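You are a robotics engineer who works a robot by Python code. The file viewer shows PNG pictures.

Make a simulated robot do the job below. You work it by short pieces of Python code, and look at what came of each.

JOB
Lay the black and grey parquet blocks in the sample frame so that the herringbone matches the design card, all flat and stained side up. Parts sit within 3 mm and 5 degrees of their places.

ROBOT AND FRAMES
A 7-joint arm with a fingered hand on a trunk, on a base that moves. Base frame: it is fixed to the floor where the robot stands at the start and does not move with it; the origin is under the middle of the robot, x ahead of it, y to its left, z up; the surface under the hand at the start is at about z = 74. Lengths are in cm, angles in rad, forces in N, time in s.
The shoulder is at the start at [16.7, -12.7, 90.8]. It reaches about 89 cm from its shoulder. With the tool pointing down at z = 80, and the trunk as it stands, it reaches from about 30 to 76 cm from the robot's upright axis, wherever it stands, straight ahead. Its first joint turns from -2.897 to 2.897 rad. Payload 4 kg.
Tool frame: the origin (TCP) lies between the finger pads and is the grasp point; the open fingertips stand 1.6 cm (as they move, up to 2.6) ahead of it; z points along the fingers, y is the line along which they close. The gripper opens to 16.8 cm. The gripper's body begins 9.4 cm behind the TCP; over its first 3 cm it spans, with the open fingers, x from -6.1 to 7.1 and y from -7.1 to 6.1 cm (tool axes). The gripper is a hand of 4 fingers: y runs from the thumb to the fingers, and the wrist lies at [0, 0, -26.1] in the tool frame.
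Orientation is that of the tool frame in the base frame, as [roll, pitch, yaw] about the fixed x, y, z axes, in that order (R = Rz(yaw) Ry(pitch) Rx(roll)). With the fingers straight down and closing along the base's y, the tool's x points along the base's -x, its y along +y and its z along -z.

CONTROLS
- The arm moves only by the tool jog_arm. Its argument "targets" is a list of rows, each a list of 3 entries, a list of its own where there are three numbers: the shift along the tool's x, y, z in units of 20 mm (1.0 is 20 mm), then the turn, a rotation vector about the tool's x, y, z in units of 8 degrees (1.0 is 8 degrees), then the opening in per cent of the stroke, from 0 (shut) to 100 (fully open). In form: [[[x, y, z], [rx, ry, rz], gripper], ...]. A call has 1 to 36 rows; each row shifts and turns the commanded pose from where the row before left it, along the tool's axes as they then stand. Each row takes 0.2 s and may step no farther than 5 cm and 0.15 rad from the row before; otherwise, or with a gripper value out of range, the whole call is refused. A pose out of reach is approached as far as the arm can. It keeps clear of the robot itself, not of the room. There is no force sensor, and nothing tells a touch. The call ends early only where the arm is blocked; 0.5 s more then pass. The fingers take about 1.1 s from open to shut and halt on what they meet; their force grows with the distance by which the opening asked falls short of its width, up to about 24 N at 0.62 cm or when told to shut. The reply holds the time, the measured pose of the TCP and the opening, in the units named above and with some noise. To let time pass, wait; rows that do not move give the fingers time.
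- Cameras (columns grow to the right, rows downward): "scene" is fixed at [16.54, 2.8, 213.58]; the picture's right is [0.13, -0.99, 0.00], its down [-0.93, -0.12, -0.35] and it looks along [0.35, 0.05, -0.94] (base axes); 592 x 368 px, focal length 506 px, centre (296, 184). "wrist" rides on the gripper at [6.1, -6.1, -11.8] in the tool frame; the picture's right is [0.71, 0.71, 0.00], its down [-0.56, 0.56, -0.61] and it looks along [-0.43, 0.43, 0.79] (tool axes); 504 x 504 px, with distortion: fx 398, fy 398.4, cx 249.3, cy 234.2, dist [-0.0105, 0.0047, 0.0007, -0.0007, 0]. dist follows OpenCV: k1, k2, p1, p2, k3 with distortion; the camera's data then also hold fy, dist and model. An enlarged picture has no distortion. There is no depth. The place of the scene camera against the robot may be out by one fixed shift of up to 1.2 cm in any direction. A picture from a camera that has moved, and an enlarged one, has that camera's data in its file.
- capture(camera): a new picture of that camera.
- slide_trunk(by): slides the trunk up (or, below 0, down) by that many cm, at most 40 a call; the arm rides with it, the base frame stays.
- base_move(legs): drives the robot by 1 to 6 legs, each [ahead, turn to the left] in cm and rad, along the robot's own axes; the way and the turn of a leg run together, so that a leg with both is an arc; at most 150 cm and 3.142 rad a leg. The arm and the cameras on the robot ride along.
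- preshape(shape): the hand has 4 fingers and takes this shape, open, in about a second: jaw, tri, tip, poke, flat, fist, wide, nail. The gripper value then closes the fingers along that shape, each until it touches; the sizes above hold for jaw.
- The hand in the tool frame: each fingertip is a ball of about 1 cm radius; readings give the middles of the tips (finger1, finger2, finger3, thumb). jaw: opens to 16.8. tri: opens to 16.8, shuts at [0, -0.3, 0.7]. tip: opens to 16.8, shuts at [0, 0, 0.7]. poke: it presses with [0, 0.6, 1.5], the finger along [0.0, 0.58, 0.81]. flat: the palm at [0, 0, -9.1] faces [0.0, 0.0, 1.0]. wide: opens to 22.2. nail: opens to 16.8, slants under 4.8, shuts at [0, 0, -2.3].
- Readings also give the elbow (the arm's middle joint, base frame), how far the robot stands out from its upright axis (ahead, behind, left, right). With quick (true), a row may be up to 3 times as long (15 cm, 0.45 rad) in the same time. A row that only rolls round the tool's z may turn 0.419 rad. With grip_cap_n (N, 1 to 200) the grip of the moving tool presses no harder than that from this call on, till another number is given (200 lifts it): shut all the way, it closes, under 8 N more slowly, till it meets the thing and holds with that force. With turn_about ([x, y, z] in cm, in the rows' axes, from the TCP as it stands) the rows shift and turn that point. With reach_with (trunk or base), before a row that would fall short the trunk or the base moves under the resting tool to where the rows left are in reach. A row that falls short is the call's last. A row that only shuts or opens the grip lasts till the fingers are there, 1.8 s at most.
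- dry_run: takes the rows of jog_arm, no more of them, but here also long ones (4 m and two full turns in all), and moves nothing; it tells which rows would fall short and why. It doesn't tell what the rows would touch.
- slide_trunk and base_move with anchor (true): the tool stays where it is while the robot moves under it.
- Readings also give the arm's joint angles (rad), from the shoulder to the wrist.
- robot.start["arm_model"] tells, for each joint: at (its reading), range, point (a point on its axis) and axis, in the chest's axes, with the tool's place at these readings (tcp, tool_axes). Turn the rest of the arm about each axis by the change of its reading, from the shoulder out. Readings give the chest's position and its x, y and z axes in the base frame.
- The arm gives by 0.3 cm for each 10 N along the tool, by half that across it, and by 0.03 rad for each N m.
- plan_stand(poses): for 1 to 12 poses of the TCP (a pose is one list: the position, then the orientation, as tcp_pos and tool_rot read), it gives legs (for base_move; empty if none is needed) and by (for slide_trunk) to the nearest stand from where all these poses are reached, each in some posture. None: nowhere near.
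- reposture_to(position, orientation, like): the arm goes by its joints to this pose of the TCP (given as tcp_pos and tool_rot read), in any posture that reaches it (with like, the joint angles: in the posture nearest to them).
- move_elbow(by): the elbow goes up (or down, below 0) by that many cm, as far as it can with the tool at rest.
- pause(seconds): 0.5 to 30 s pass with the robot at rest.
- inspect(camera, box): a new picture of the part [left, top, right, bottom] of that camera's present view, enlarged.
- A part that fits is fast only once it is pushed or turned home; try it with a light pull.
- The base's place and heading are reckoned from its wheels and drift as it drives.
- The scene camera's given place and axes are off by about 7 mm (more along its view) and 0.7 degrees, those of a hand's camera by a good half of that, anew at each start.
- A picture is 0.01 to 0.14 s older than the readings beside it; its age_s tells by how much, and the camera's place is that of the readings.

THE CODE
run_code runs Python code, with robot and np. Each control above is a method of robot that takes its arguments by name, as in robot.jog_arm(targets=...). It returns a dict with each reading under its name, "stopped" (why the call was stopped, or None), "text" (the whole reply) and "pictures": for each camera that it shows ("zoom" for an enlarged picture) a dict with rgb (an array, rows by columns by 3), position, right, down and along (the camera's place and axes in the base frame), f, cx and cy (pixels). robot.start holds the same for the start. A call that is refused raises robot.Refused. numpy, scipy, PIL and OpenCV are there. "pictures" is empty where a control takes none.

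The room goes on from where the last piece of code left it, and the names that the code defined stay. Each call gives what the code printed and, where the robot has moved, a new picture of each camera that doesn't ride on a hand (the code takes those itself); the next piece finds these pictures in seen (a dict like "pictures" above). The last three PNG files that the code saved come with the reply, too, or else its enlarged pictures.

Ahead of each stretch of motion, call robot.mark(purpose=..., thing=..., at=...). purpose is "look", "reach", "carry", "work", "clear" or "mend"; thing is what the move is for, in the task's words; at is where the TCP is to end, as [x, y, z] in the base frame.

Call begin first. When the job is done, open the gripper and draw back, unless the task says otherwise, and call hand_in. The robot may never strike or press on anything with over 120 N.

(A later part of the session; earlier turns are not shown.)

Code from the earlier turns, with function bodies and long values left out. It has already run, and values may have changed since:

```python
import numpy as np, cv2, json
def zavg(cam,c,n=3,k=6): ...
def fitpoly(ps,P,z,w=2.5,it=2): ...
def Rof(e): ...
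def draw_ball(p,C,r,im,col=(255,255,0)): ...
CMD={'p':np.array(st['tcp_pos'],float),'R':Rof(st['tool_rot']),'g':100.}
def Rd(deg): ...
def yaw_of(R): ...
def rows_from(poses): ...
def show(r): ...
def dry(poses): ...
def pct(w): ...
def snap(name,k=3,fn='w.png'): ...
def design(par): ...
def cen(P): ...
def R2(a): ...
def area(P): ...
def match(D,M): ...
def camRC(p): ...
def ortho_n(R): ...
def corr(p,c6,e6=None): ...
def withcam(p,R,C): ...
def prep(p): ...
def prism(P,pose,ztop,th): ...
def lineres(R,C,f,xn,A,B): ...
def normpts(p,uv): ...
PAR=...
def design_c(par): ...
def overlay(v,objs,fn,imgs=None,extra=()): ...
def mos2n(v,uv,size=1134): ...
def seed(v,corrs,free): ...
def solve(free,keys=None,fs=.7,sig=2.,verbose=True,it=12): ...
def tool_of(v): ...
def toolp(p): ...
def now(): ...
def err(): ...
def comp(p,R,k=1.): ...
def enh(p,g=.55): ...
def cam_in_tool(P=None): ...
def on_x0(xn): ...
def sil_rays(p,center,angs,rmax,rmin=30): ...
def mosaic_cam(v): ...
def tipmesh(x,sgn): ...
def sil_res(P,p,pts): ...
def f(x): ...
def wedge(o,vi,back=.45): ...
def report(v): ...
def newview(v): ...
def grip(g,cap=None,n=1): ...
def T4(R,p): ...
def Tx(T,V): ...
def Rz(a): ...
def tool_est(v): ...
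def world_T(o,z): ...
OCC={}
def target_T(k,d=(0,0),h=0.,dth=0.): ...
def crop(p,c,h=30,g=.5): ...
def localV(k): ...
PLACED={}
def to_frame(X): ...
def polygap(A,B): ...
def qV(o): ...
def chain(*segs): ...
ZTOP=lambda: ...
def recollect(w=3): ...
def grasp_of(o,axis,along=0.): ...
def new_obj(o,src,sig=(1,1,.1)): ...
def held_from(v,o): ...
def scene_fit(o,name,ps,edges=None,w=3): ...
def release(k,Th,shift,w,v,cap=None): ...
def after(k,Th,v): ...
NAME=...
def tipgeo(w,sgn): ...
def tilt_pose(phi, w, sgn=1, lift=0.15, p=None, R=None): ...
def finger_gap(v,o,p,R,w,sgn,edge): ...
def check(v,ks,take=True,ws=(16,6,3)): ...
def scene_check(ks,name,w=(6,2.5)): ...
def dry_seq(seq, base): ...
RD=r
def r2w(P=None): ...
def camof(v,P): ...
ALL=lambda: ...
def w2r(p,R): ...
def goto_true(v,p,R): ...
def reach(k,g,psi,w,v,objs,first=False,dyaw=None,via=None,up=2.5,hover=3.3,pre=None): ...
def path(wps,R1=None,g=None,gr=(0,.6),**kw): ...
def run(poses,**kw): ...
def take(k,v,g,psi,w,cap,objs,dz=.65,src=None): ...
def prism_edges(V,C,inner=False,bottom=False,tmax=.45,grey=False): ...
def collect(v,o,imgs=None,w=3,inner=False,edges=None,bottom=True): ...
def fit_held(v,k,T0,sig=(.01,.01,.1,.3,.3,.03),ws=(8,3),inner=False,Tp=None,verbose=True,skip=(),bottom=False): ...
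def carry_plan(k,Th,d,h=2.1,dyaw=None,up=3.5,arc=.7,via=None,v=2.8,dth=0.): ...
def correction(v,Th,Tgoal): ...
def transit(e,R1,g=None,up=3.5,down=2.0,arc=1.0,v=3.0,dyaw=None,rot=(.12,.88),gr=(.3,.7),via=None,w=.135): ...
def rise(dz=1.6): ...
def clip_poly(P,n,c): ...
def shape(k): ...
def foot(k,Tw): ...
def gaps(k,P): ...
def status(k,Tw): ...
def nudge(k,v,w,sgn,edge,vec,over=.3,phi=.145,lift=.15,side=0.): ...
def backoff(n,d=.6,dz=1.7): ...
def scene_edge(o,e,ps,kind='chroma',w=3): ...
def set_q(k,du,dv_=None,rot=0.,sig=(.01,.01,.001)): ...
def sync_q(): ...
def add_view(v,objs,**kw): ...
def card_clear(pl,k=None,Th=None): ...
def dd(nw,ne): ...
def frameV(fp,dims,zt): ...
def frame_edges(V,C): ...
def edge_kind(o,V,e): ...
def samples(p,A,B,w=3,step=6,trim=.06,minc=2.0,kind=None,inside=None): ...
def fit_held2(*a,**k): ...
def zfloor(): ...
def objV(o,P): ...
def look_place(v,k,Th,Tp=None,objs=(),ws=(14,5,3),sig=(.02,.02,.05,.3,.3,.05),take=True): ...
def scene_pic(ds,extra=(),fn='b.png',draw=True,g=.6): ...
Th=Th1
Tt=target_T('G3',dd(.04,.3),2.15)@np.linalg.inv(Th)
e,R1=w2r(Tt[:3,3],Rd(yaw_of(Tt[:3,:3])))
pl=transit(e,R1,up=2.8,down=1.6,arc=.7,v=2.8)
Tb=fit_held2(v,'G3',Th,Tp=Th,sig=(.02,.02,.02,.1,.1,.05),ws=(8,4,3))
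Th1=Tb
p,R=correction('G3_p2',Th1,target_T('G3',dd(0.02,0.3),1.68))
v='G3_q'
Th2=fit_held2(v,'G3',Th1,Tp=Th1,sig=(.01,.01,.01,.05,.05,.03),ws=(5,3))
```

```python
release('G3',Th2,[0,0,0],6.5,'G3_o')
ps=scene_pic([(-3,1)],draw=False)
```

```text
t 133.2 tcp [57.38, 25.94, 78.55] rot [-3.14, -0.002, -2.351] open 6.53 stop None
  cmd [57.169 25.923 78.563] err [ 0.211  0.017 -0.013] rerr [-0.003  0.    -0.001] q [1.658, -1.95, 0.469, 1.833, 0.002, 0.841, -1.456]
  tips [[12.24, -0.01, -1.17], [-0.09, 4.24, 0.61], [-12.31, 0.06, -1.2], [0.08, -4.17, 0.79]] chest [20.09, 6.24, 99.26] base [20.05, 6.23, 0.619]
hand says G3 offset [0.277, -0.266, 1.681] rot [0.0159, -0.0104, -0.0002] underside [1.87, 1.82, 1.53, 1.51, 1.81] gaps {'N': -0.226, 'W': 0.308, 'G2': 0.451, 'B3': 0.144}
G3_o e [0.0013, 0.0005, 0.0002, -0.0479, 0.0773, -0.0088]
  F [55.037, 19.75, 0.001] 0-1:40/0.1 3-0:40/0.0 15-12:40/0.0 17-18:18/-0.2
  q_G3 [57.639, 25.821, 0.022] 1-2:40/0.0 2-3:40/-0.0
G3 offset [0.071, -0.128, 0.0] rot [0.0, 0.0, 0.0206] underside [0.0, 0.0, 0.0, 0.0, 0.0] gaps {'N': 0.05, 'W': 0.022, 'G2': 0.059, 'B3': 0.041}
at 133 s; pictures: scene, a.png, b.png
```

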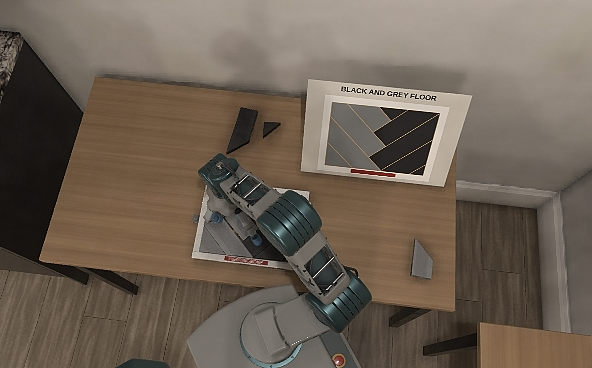

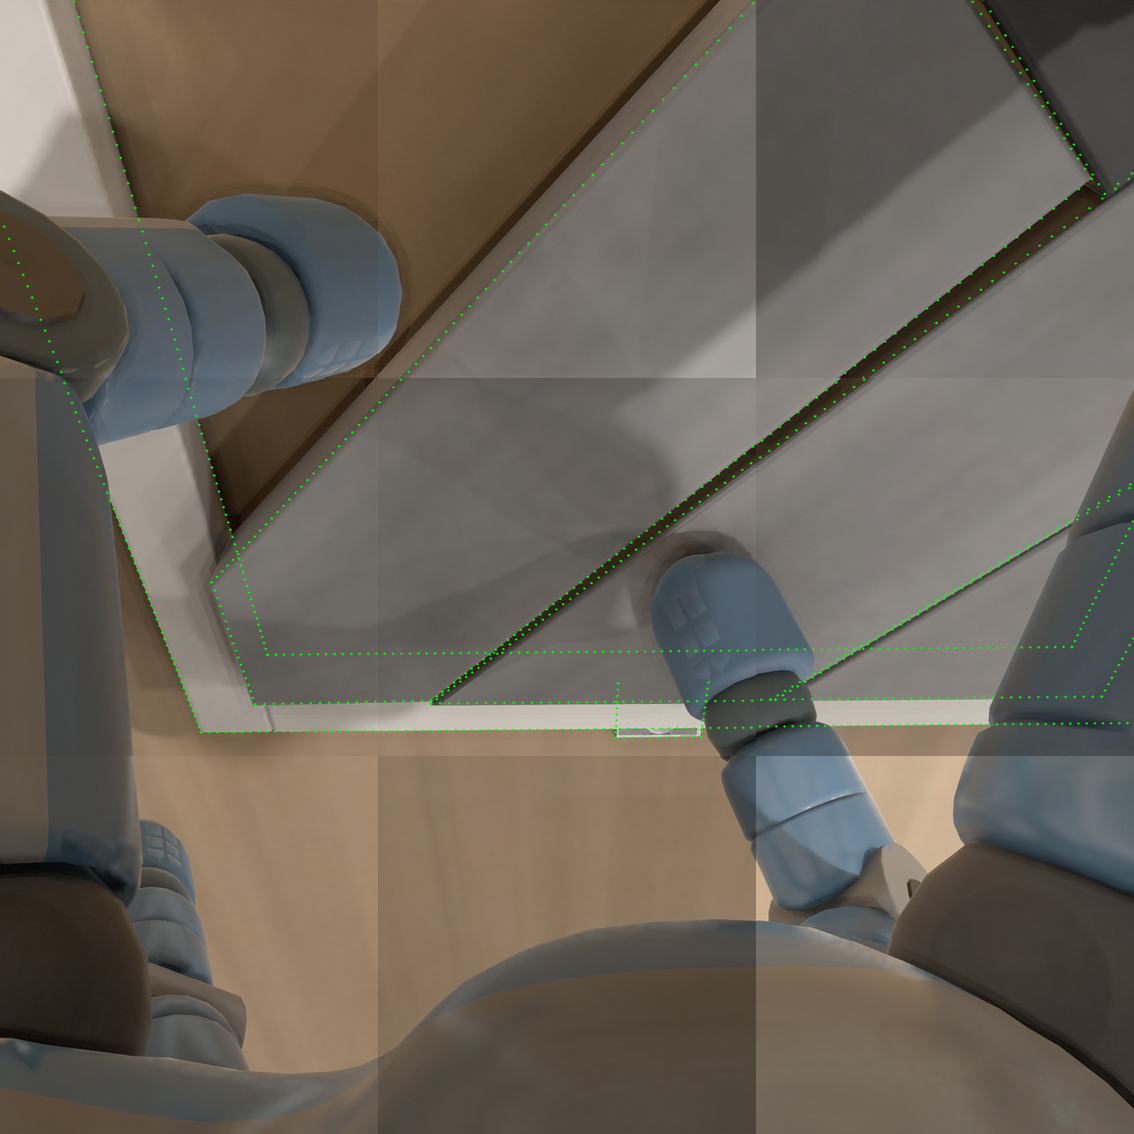

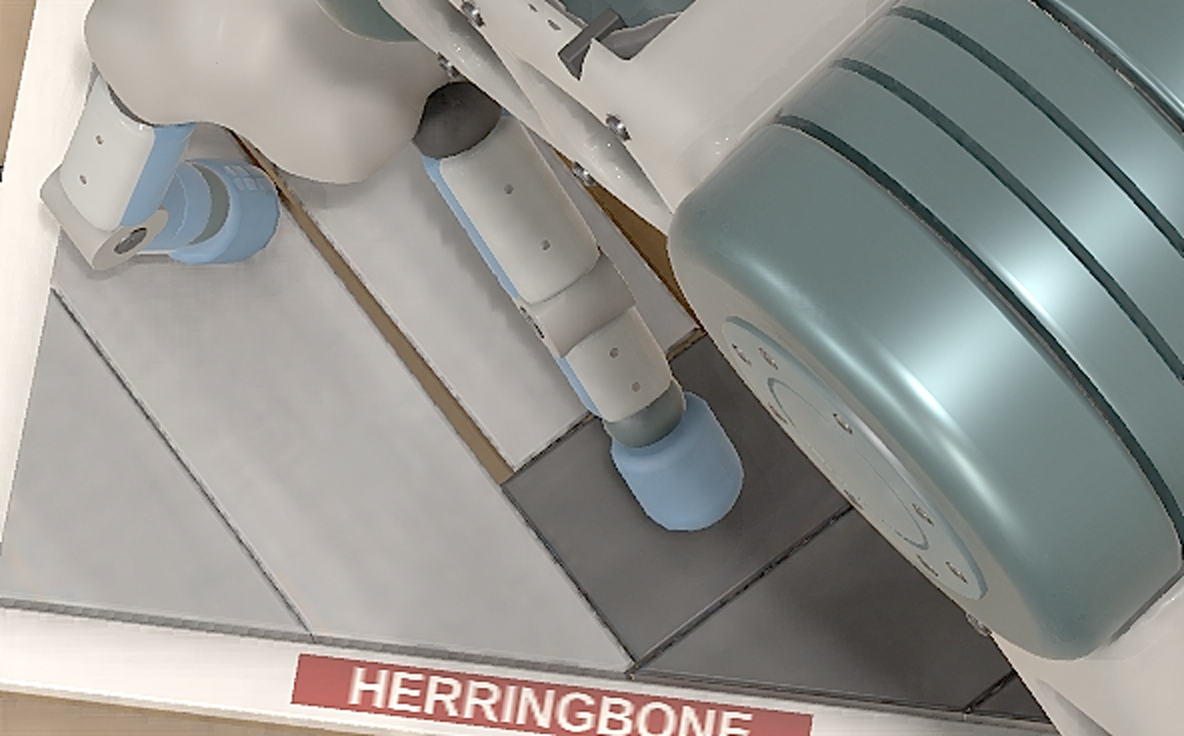

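```python
n=nudge('G3','G3_o',6.5,-1,(3,4),[-0.24,0.07],over=.25,side=.8)
check('G3_n',['G3'])
ps=scene_pic([(-3,1)],draw=False)
```

```text
finger gap 0.98 centre over top 0.09 heel over floor 0.36 other heel 1.74
t 135.1 tcp [55.81, 26.01, 77.87] rot [3.003, 0.001, -2.351] open 6.57 stop None
  cmd [55.652 26.103 77.994] err [ 0.158 -0.093 -0.124] rerr [-0.004 -0.005 -0.001] q [1.705, -1.888, 0.478, 1.857, -0.201, 0.796, -1.419]
  tips [[12.45, -0.06, -1.3], [-0.09, 4.24, 0.61], [-12.42, -0.05, -1.31], [0.03, -4.34, 0.65]] chest [20.1, 6.22, 99.26] base [20.05, 6.23, 0.619]
G3_n e [0.002, -0.0013, -0.0008, -0.003, 0.0427, -0.0778]
  F [55.042, 19.748, 0.001] 0-1:40/-0.0 17-18:16/-0.1
  q_G3 [57.573, 25.946, 0.001] 
G3 offset [0.0, 0.0, 0.0] rot [0.0, 0.0, 0.0] underside [0.0, 0.0, 0.0, 0.0, 0.0] gaps {'N': 0.052, 'W': 0.04, 'G2': 0.065, 'B3': 0.135}
at 135 s; pictures: scene, a.png, b.png
```

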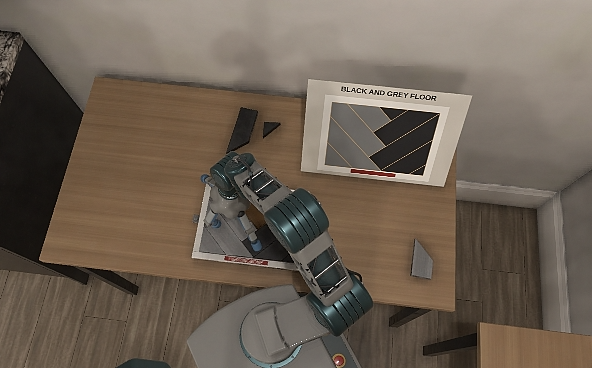

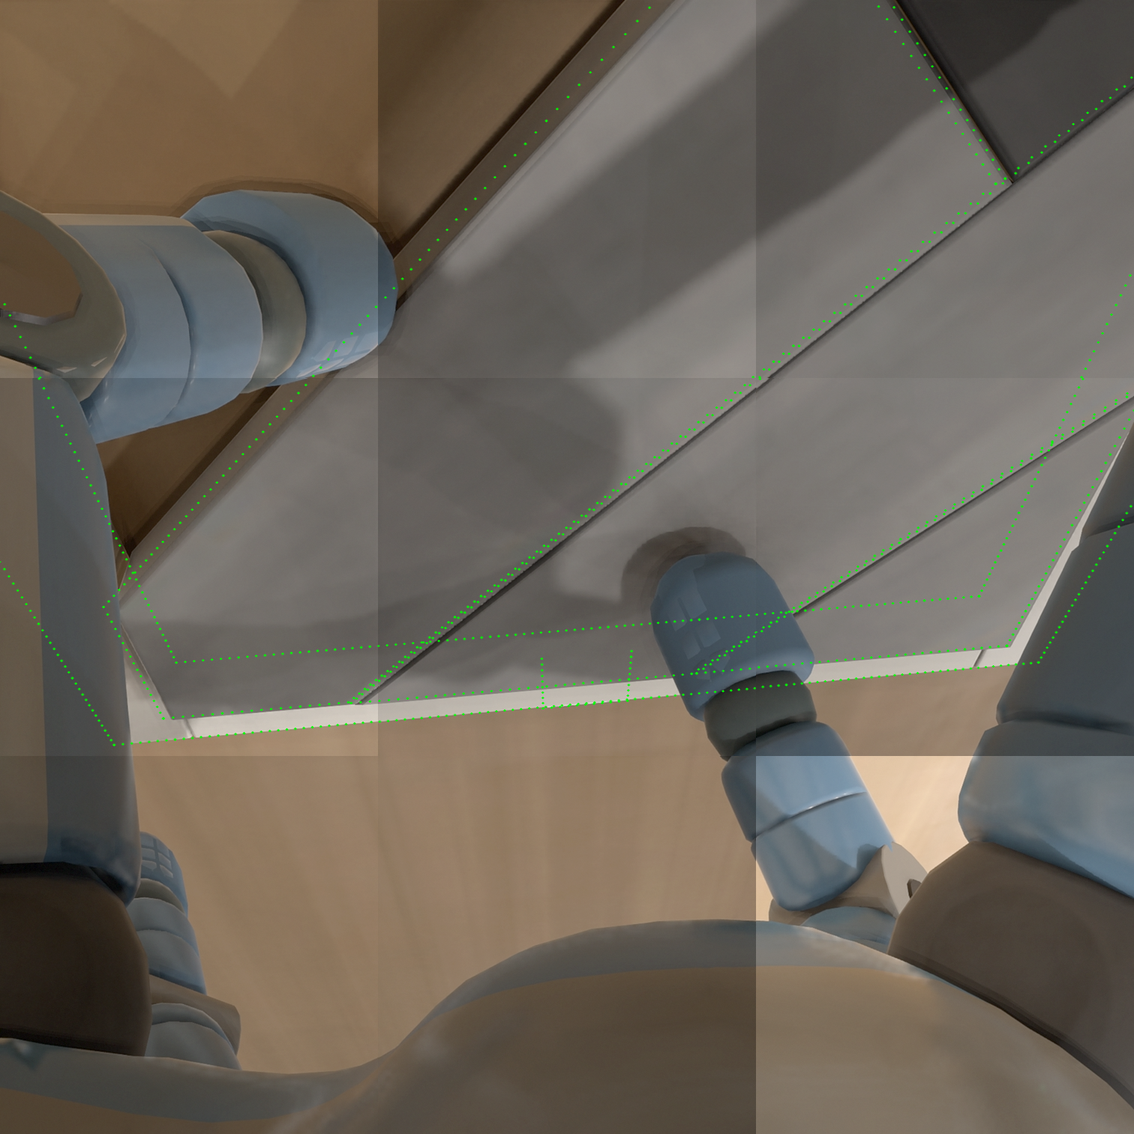

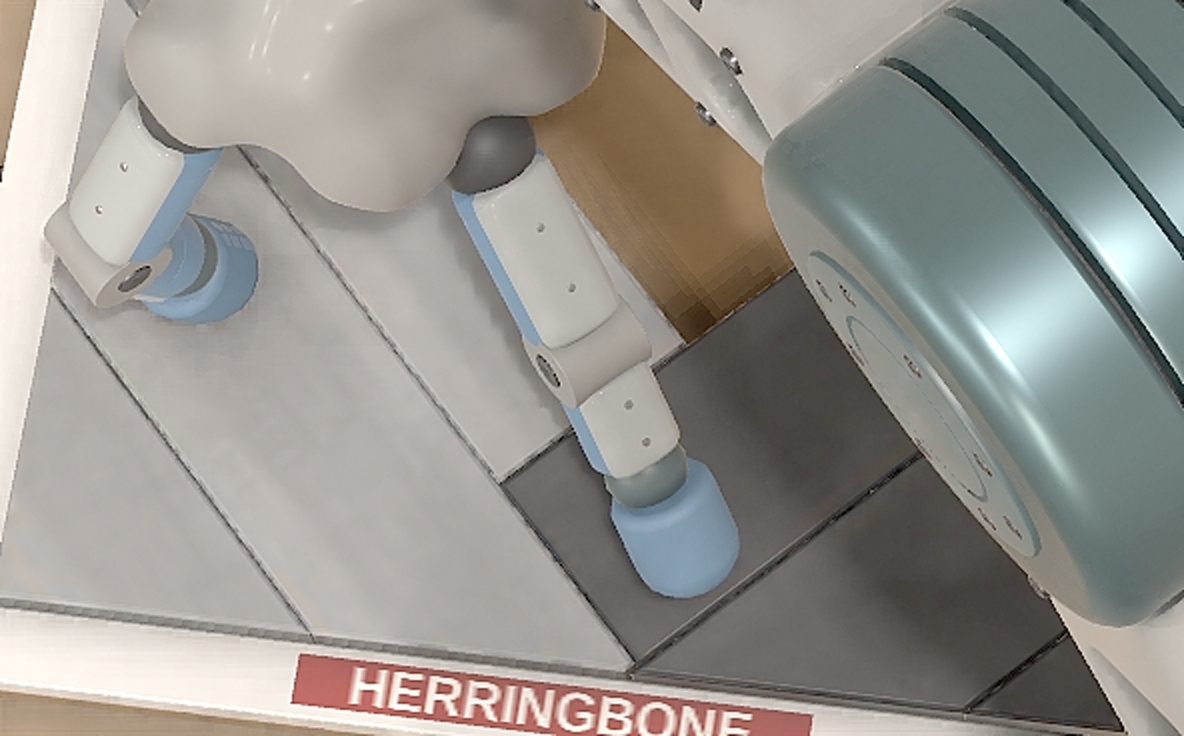

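```python
set_q('G3',(-0.13,0.02))
print(RD["joints allow a turn about the tool's z of"])
for ax in (-45,135):
    g,psi=grasp_of('p_B2',ax); T=T4(Rd(psi),[g[0],g[1],ZTOP()+.6])
    print(ax,g,psi,'B1 in tool',Tx(np.linalg.inv(T),objV('p_B1',PAR)[:3]).round(2).tolist(),'B2',Tx(np.linalg.inv(T),objV('p_B2',PAR)[:4]).round(2).tolist())
def longrow(pl,step=6): 
    idx=list(range(step-1,len(pl),step)); 
    if idx[-1]!=len(pl)-1: idx.append(len(pl)-1)
    return [pl[i] for i in idx]
g,psi=grasp_of('p_B2',135); p,R=w2r([g[0],g[1],ZTOP()+.6],Rd(psi))
Tg=target_T('B2',dd(.3,0),1.6)
for yy in (-225,-228,-232):
    e,R1=w2r([Tg[0,3],Tg[1,3],Tg[2,3]+2.1],Rd(yy))
    pl=chain(backoff(n),lambda:transit(p,R,pct(6.9)),lambda:transit(e,R1,dyaw=yy-psi))
    print(yy,len(pl),robot.dry_run(targets=rows_from(longrow(pl,3)))['text'].split('fingertips')[0])
```

```text
[4.363, -1.571]
-45 [84.541 26.889] -186.96955235169364 B1 in tool [[4.41, 10.41, 0.6], [3.49, 5.54, 0.6], [-1.39, 6.46, 0.6]] B2 [[6.72, 2.73, 0.6], [6.72, -2.73, 0.6], [-9.26, -2.73, 0.6], [-3.81, 2.73, 0.6]]
135 [84.541 26.889] -6.9695523516936335 B1 in tool [[-4.41, -10.41, 0.6], [-3.49, -5.54, 0.6], [1.39, -6.46, 0.6]] B2 [[-6.72, -2.73, 0.6], [-6.72, 2.73, 0.6], [9.26, 2.73, 0.6], [3.81, -2.73, 0.6]]
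-225 64 every row is in reach

-228 65 every row is in reach

-232 66 every row is in reach
at 135 s; pictures: scene
```

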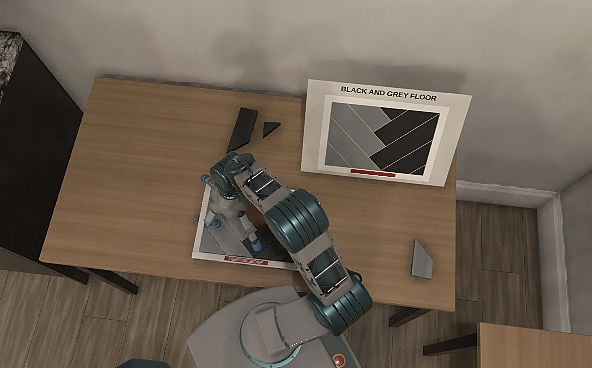

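```python
g,psi=grasp_of('p_B2',135)
g=g+.15*Rd(psi)[:2,1]
# the opening changes by more than 0.3 cm or not at all: keep 6.5
reach('B2',g,psi,6.5,'B2_h',['p_B2','p_B1'],pre=backoff(n),up=2.0,hover=3.0)
ps=scene_pic([(-3,7),(5,7)])
```

```text
18 every row is in reach

t 139.0 tcp [83.89, 27.34, 78.63] rot [-3.139, 0.001, 3.033] open 6.58 stop None
  cmd [83.946 27.443 78.645] err [-0.056 -0.103 -0.015] rerr [-0.003 -0.001  0.004] q [1.143, -1.058, 0.97, 0.972, 0.007, 1.199, -0.939]
  tips [[12.45, -0.06, -1.3], [-0.09, 4.24, 0.61], [-12.42, -0.05, -1.31], [0.03, -4.22, 0.58]] chest [20.22, 6.2, 99.8] base [20.05, 6.23, 0.619]
B2_h e [0.0004, -0.0003, 0.0001, 0.0546, 0.0173, -0.0254]
  p_B2 [84.556, 27.059, -2.477] 0-1:40/0.0 1-2:40/-0.0 2-3:40/0.1 3-0:14/-0.2
  p_B1 [85.762, 19.207, -2.291] 1-2:9/0.2 2-0:40/0.0
at 139 s; pictures: scene, a.png, b.png
```

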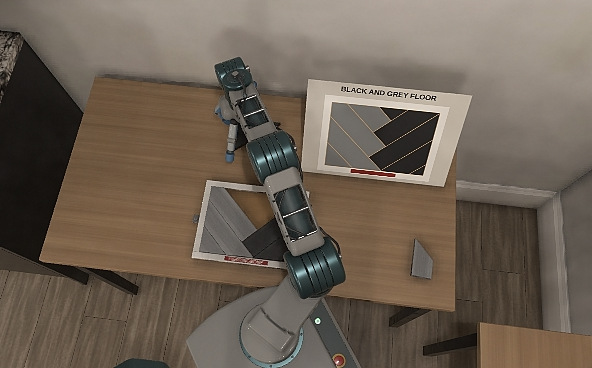

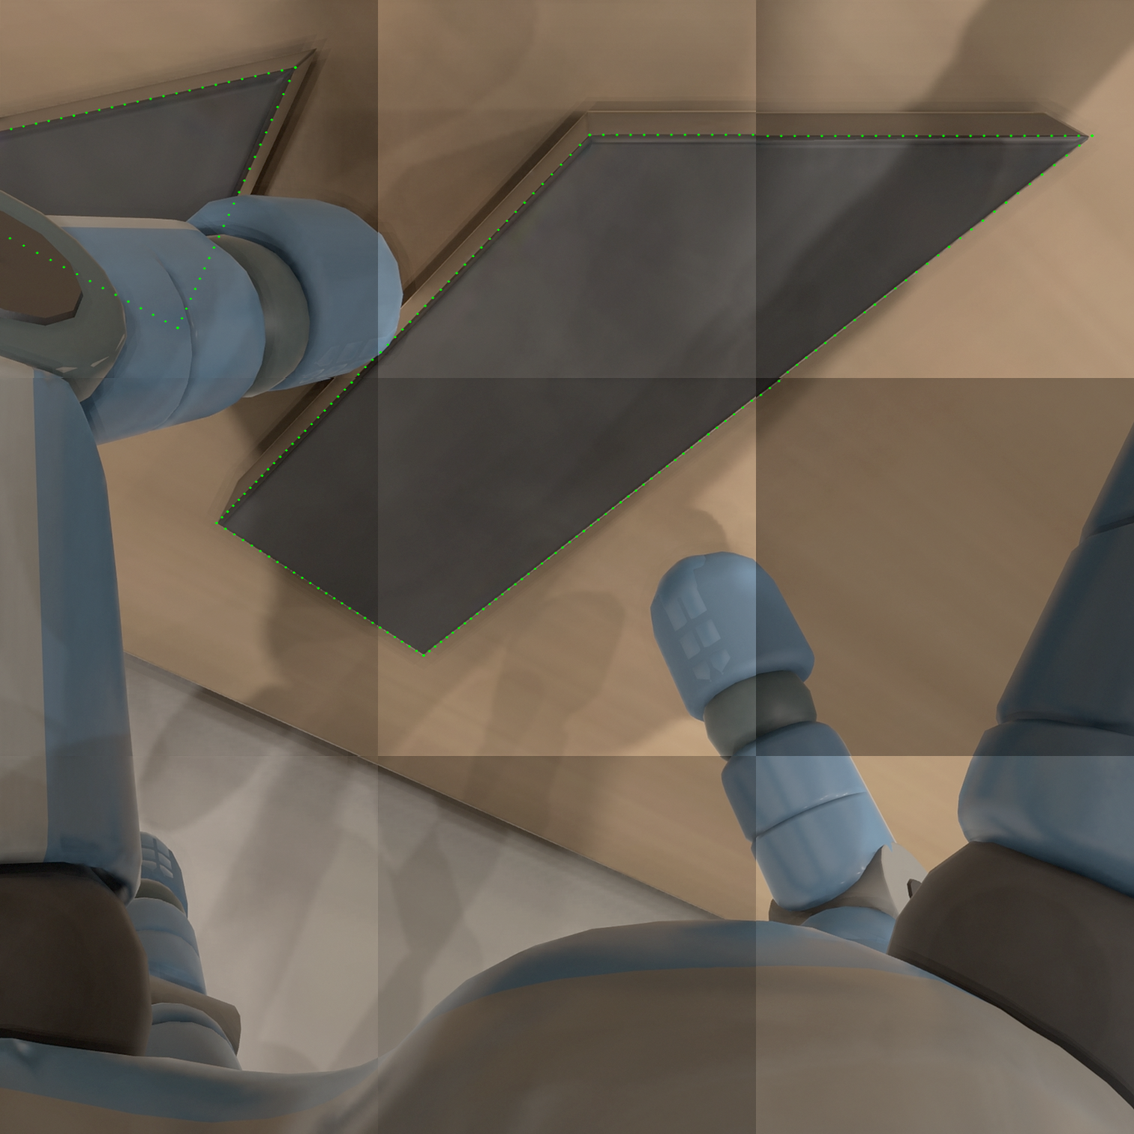

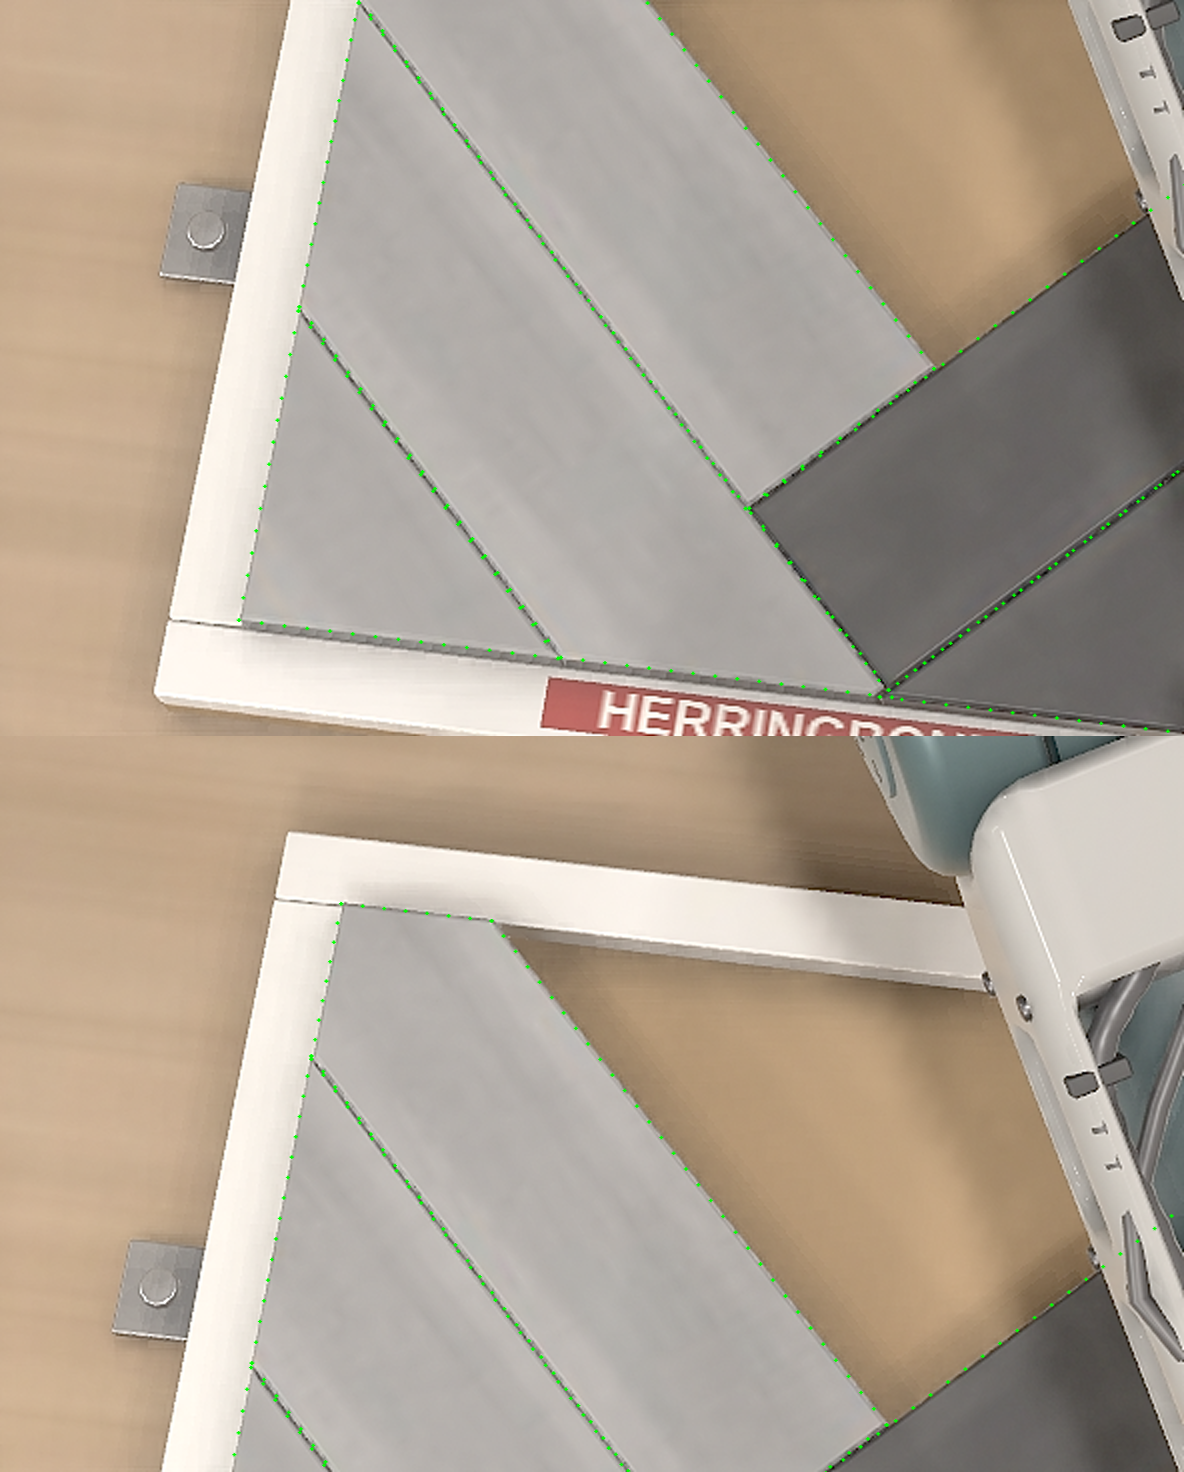

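```python
scene_edge('q_G3',(3,4),ps); scene_edge('q_B3',(3,0),ps)
g,psi=grasp_of('p_B2',135); g=g+.15*Rd(psi)[:2,1]
Th=take('B2','B2_h',g,psi,4.7,3.8,['p_B1'],dz=.56)
```

```text
q_G3 (3, 4) chroma 179 t 0.02-0.95 outward offset at the two ends [-0.058 -0.061] normal [ 0.71 -0.71]
q_B3 (3, 0) chroma 86 t 0.47-0.75 outward offset at the two ends [-0.071 -0.099] normal [0.71 0.71]
[-0.018  0.089 -2.422]
t 141.6 tcp [84.07, 27.57, 76.37] rot [-3.137, 0.002, 3.024] open 5.4 stop None
  cmd [83.928 27.532 76.223] err [0.142 0.038 0.147] rerr [-0.005 -0.002 -0.001] q [1.159, -1.08, 1.026, 0.955, 0.009, 1.162, -0.923]
  tips [[11.39, -0.01, -0.42], [-0.01, 3.38, 0.54], [-11.43, -0.01, -0.49], [0.06, -3.6, 0.55]] chest [20.05, 6.17, 99.99] base [20.05, 6.23, 0.619]
B2_c e [-0.0002, -0.0002, -0.0001, -0.0344, 0.0778, 0.0008]
  p_B1 [85.777, 19.211, -2.291] 1-2:21/-0.0 2-0:40/-0.0
  p_B2z [84.596, 27.256, -2.476] 0-1:40/0.0 1-2:40/-0.1 2-3:40/-0.0 3-0:40/-0.1
[-0.004  0.135  2.168] moved [0.028 0.191 0.001]
at 142 s; pictures: scene, a.png
```

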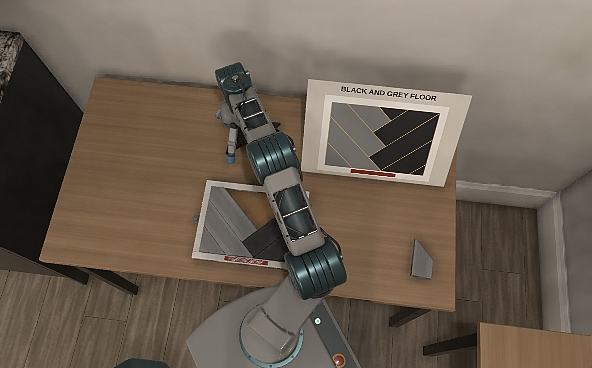

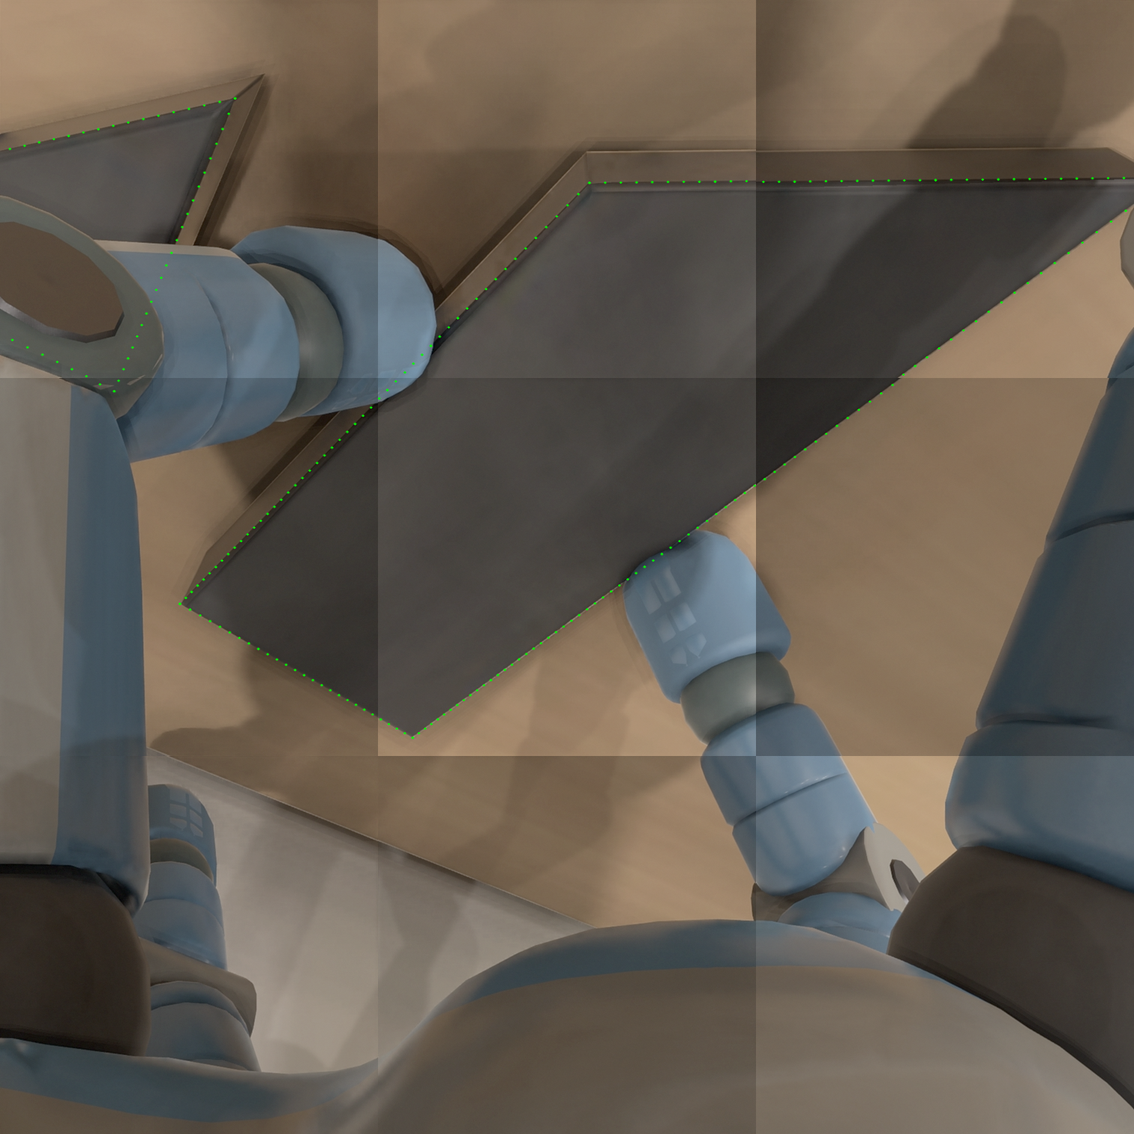

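```python
set_q('G3',dd(-0.09,-0.06)); set_q('B3',(-0.085,-0.035))
c=CMD['p'].copy(); R=CMD['R'].copy(); g_=CMD['g']
Tt=target_T('B2',dd(.25,.06),2.1)@np.linalg.inv(Th); e,R1=w2r(Tt[:3,3],Rd(yaw_of(Tt[:3,:3])))
robot.mark(purpose='carry',thing=NAME['B2'],at=(e-[0,0,.6]).tolist())
run([(c+[0,0,.2],R,g_),(c+[0,0,.6],R,g_),(c+[0,0,1.1],R,g_)],grip_cap_n=4.4)
snap('B2_l',fn=None); newview('B2_l'); Th1=fit_held('B2_l','B2',Th,sig=(.05,.05,.05,.3,.3,.3),ws=(14,5,3))
overlay('B2_l',[],'a.png',extra=[Tx(tool_est('B2_l')@Th1,localV('B2'))])
```

```text
t 142.5 tcp [83.95, 27.6, 77.31] rot [-3.137, 0.002, 3.024] open 5.37 stop None
  cmd [83.928 27.532 77.323] err [ 0.022  0.068 -0.013] rerr [-0.005 -0.002 -0.001] q [1.155, -1.077, 1.007, 0.955, 0.009, 1.18, -0.925]
  tips [[10.5, -0.02, 0.21], [-0.01, 3.38, 0.54], [-10.49, -0.05, 0.12], [0.06, -3.6, 0.55]] chest [20.04, 6.17, 99.99] base [20.05, 6.23, 0.619]
held B2 d [-0.0051, 0.0062, -0.0006, -0.0034, -0.003, -0.008] sd [0.002, 0.003, 0.001, 0.009, 0.004, 0.011] 0-1:55/-0.0 1-2:60/0.0 2-3:57/0.0 3-0:41/0.0
at 143 s; pictures: scene, a.png
```

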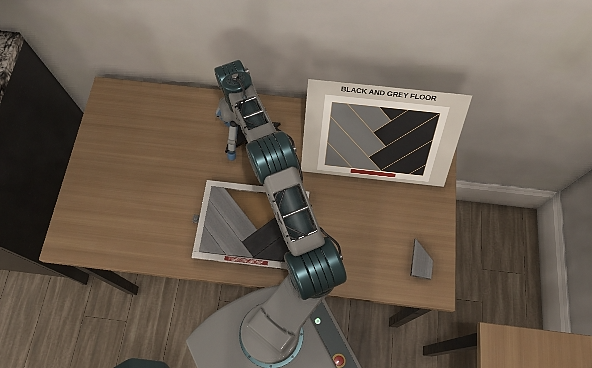

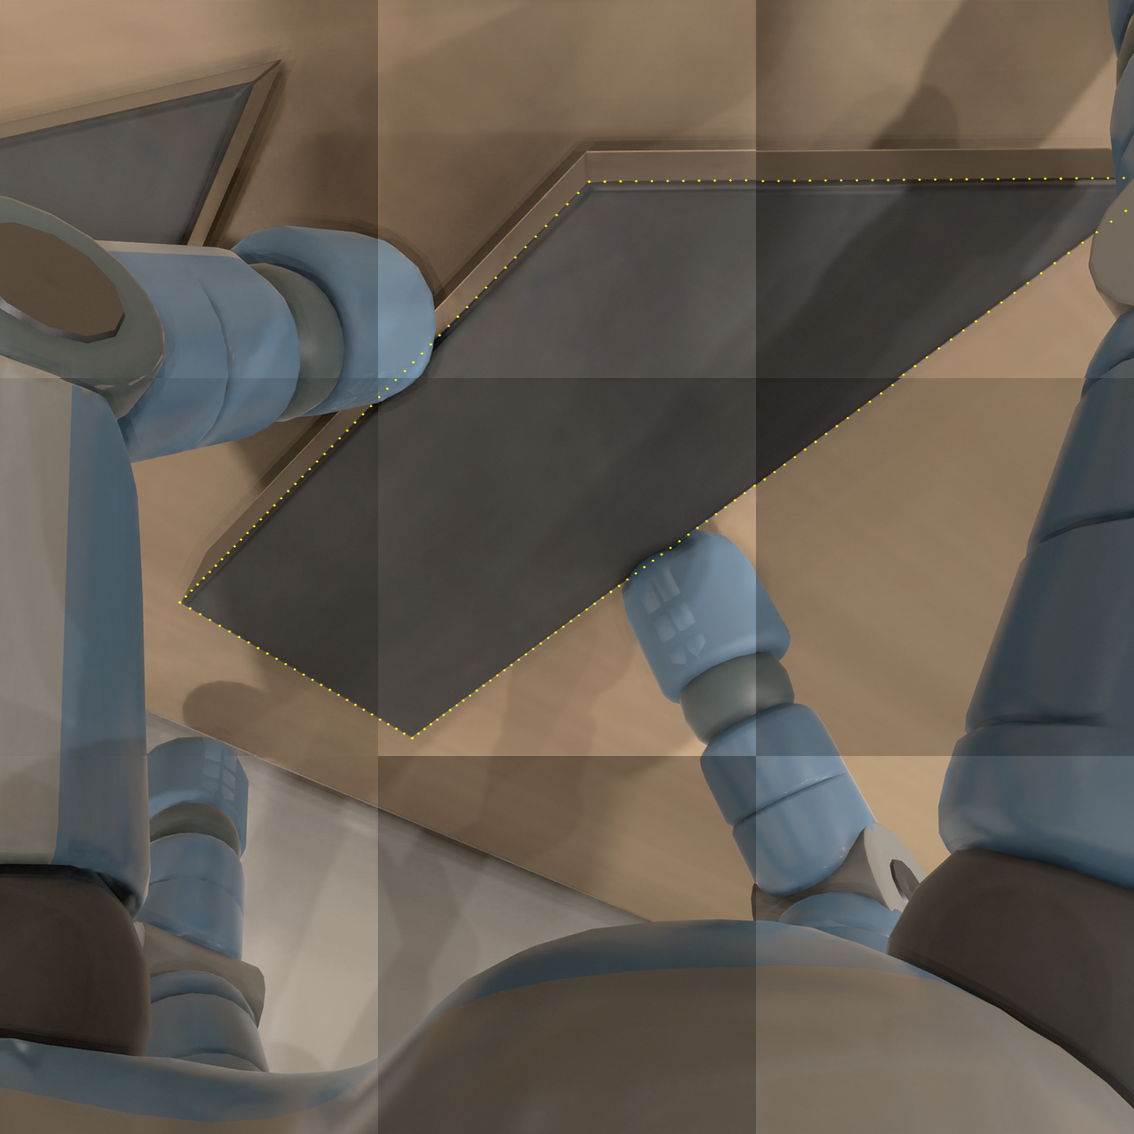

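```python
Th=Th1
Tt=target_T('B2',dd(.25,.08),2.1)@np.linalg.inv(Th); e,R1=w2r(Tt[:3,3],Rd(yaw_of(Tt[:3,:3])))
dy=(yaw_of(R1)-yaw_of(CMD['R']))%360-360; print(dy,e)
pl=transit(e,R1,up=2.8,down=1.6,dyaw=dy,via=[(71,22.5,81.6)],v=2.8,rot=(.1,.92),w=.145); print(len(pl),card_clear(pl,'B2',Th)); dry(pl)
t=robot.dry_run(targets=rows_from(longrow(pl,2)))['text']; print(t)
if t.startswith('every') and card_clear(pl,'B2',Th)>2.5 and len(pl)<=36:
    run(pl); Th1=look_place('B2_p','B2',Th)
```

```text
-218.1068263621638 [59.768 15.286 79.135]
38 1.4
38 every row is in reach
fingertips at the last pose, as now bent (base frame): [[67.5, 7.9, 79.2], [57.6, 12.9, 78.7], [52.5, 22.7, 79.2], [62.6, 17.9, 78.7]]
every row is in reach
fingertips at the last pose, as now bent (base frame): [[67.3, 7.9, 79.1], [57.5, 12.8, 78.5], [52.4, 22.7, 79.0], [62.4, 17.8, 78.5]]
at 143 s; pictures: scene
```

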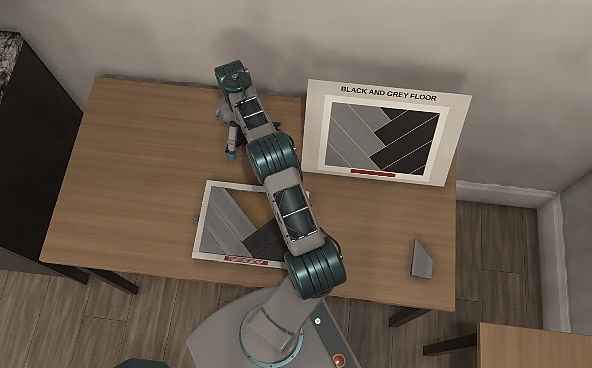

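```python
pl=transit(e,R1,up=2.6,down=1.5,dyaw=dy,via=[(70,24.5,81.5)],v=2.8,rot=(.08,.95),w=.147); print(len(pl),card_clear(pl,'B2',Th))
for P_ in pl[:8]: print(P_[0].round(1),round(yaw_of(P_[1]),1))
t=robot.dry_run(targets=rows_from(pl[:36]))['text']; print(t)
if t.startswith('every') and card_clear(pl,'B2',Th)>2.5 and len(pl)<=36:
    run(pl); Th1=look_place('B2_p','B2',Th)
```

```text
36 2.2
[83.9 27.5 77.4] -6.7
[83.9 27.5 77.6] -6.7
[83.9 27.5 77.9] -6.7
[83.9 27.5 78.3] -7.7
[83.8 27.5 78.9] -10.6
[83.4 27.2 79.5] -15.1
[82.8 27.  79.9] -21.5
[82.1 26.8 80.2] -29.4
every row is in reach
fingertips at the last pose, as now bent (base frame): [[67.4, 7.9, 79.0], [57.5, 12.8, 78.5], [52.4, 22.6, 79.0], [62.4, 17.8, 78.5]]
at 143 s; pictures: scene
```

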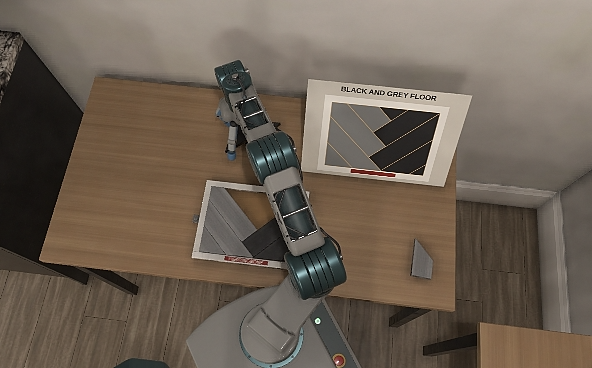

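```python
run(pl); Th1=look_place('B2_p','B2',Th)
print(RD["joints allow a turn about the tool's z of"])
```

```text
t 149.9 tcp [59.88, 15.19, 79.15] rot [3.139, -0.004, -0.776] open 5.3 stop None
  cmd [59.768 15.286 79.135] err [ 0.112 -0.096  0.015] rerr [-0.005 -0.001  0.005] q [1.88, -1.89, 0.414, 1.939, 0.005, 0.791, 2.969]
  tips [[10.53, -0.07, 0.18], [-0.03, 3.47, 0.55], [-10.49, -0.05, 0.12], [-0.01, -3.5, 0.65]] chest [20.22, 6.16, 100.25] base [20.05, 6.23, 0.619]
B2_p e [0.0004, -0.0001, -0.0005, -0.0326, 0.0128, -0.0718]
  F [55.047, 19.745, 0.001] 1-2:40/0.0 2-3:28/0.1 7-4:40/0.0 11-8:40/0.0
held B2 d [0.0111, -0.0062, -0.0005, -0.0126, -0.0197, -0.0359] sd [0.002, 0.003, 0.001, 0.011, 0.006, 0.013] 0-1:49/-0.0 1-2:60/0.0 2-3:11/-0.0 3-0:58/-0.0
B2 offset [0.342, 0.001, 2.046] rot [-0.0005, 0.0005, 0.0062] underside [2.04, 2.05, 2.05, 2.04] gaps {'N': -0.337, 'E': 0.056, 'B3': 0.336, 'G3': 0.334}
[0.0, -5.934]
at 150 s; pictures: scene, a.png
```

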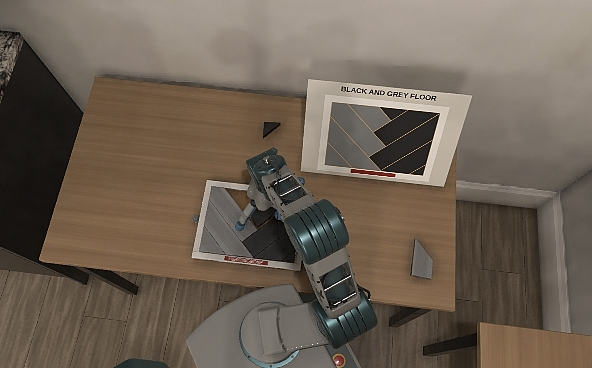

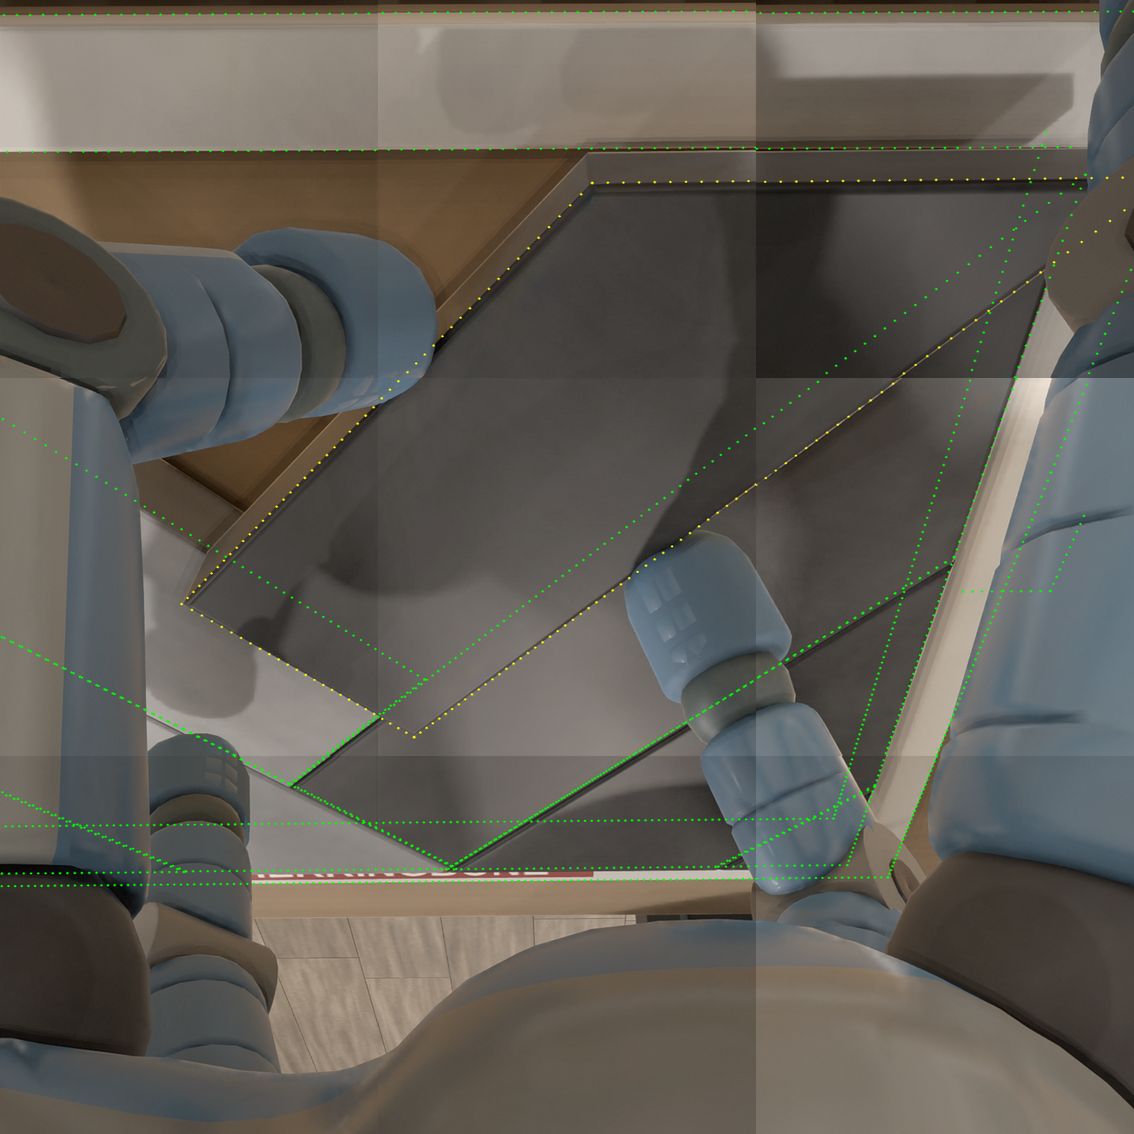

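```python
def lower(k,v0,v,Th1,d,h,turn=True,ds=None):
    p,R=correction(v0,Th1,target_T(k,d,h)); print(p-CMD['p'],yaw_of(R)-yaw_of(CMD['R']))
    run(path([p],R if turn else CMD['R'].copy(),v=.4))
    snap(v,fn=None); newview(v)
    OCC[v]={'held':lambda:Tx(tool_est(v)@Th1,localV(k))}; OCC[v].update({o:qV(o) for o in PLACED.values()})
    add_view(v,['F'],ws=(14,5,3),verbose=1); Th2=fit_held2(v,k,Th1,Tp=Th1,sig=(.01,.01,.01,.05,.05,.03),ws=(5,3))
    status(k,tool_est(v)@Th2); overlay(v,['F']+list(PLACED.values()),'a.png',extra=[Tx(tool_est(v)@Th2,localV(k))])
    if ds: scene_pic(ds,extra=[Tx(tool_est(v)@Th2,localV(k))])
    return Th2
Th2=lower('B2','B2_p','B2_q',Th1,dd(.15,.03),1.58,ds=[(0,-2)])
```

```text
[-0.214  0.081 -0.466] -0.3571087963917705
t 150.6 tcp [59.69, 15.34, 78.52] rot [3.14, -0.003, -0.784] open 5.3 stop None
  cmd [59.554 15.367 78.67 ] err [ 0.136 -0.027 -0.15 ] rerr [-0.003 -0.001  0.004] q [1.88, -1.894, 0.422, 1.944, 0.005, 0.777, 2.981]
  tips [[10.53, -0.07, 0.18], [-0.03, 3.47, 0.55], [-10.49, -0.05, 0.12], [-0.01, -3.5, 0.65]] chest [20.24, 6.17, 100.25] base [20.05, 6.23, 0.619]
B2_q e [0.0001, 0.0009, -0.0003, 0.0008, -0.025, 0.0704]
  F [55.044, 19.746, 0.001] 1-2:40/-0.0 2-3:7/-0.1 7-4:40/-0.2 11-8:40/0.2
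held B2 d [0.0014, 0.0014, -0.0003, 0.001, -0.0005, -0.0003] sd [0.002, 0.003, 0.001, 0.008, 0.005, 0.011] 0-1:51/-0.0 1-2:60/0.1 2-3:60/0.0 3-0:59/-0.0
B2 offset [0.209, 0.1, 1.57] rot [0.0012, 0.0032, -0.0024] underside [1.59, 1.59, 1.54, 1.55] gaps {'N': -0.151, 'E': 0.113, 'B3': 0.333, 'G3': 0.182}
at 151 s; pictures: scene, a.png, b.png
```

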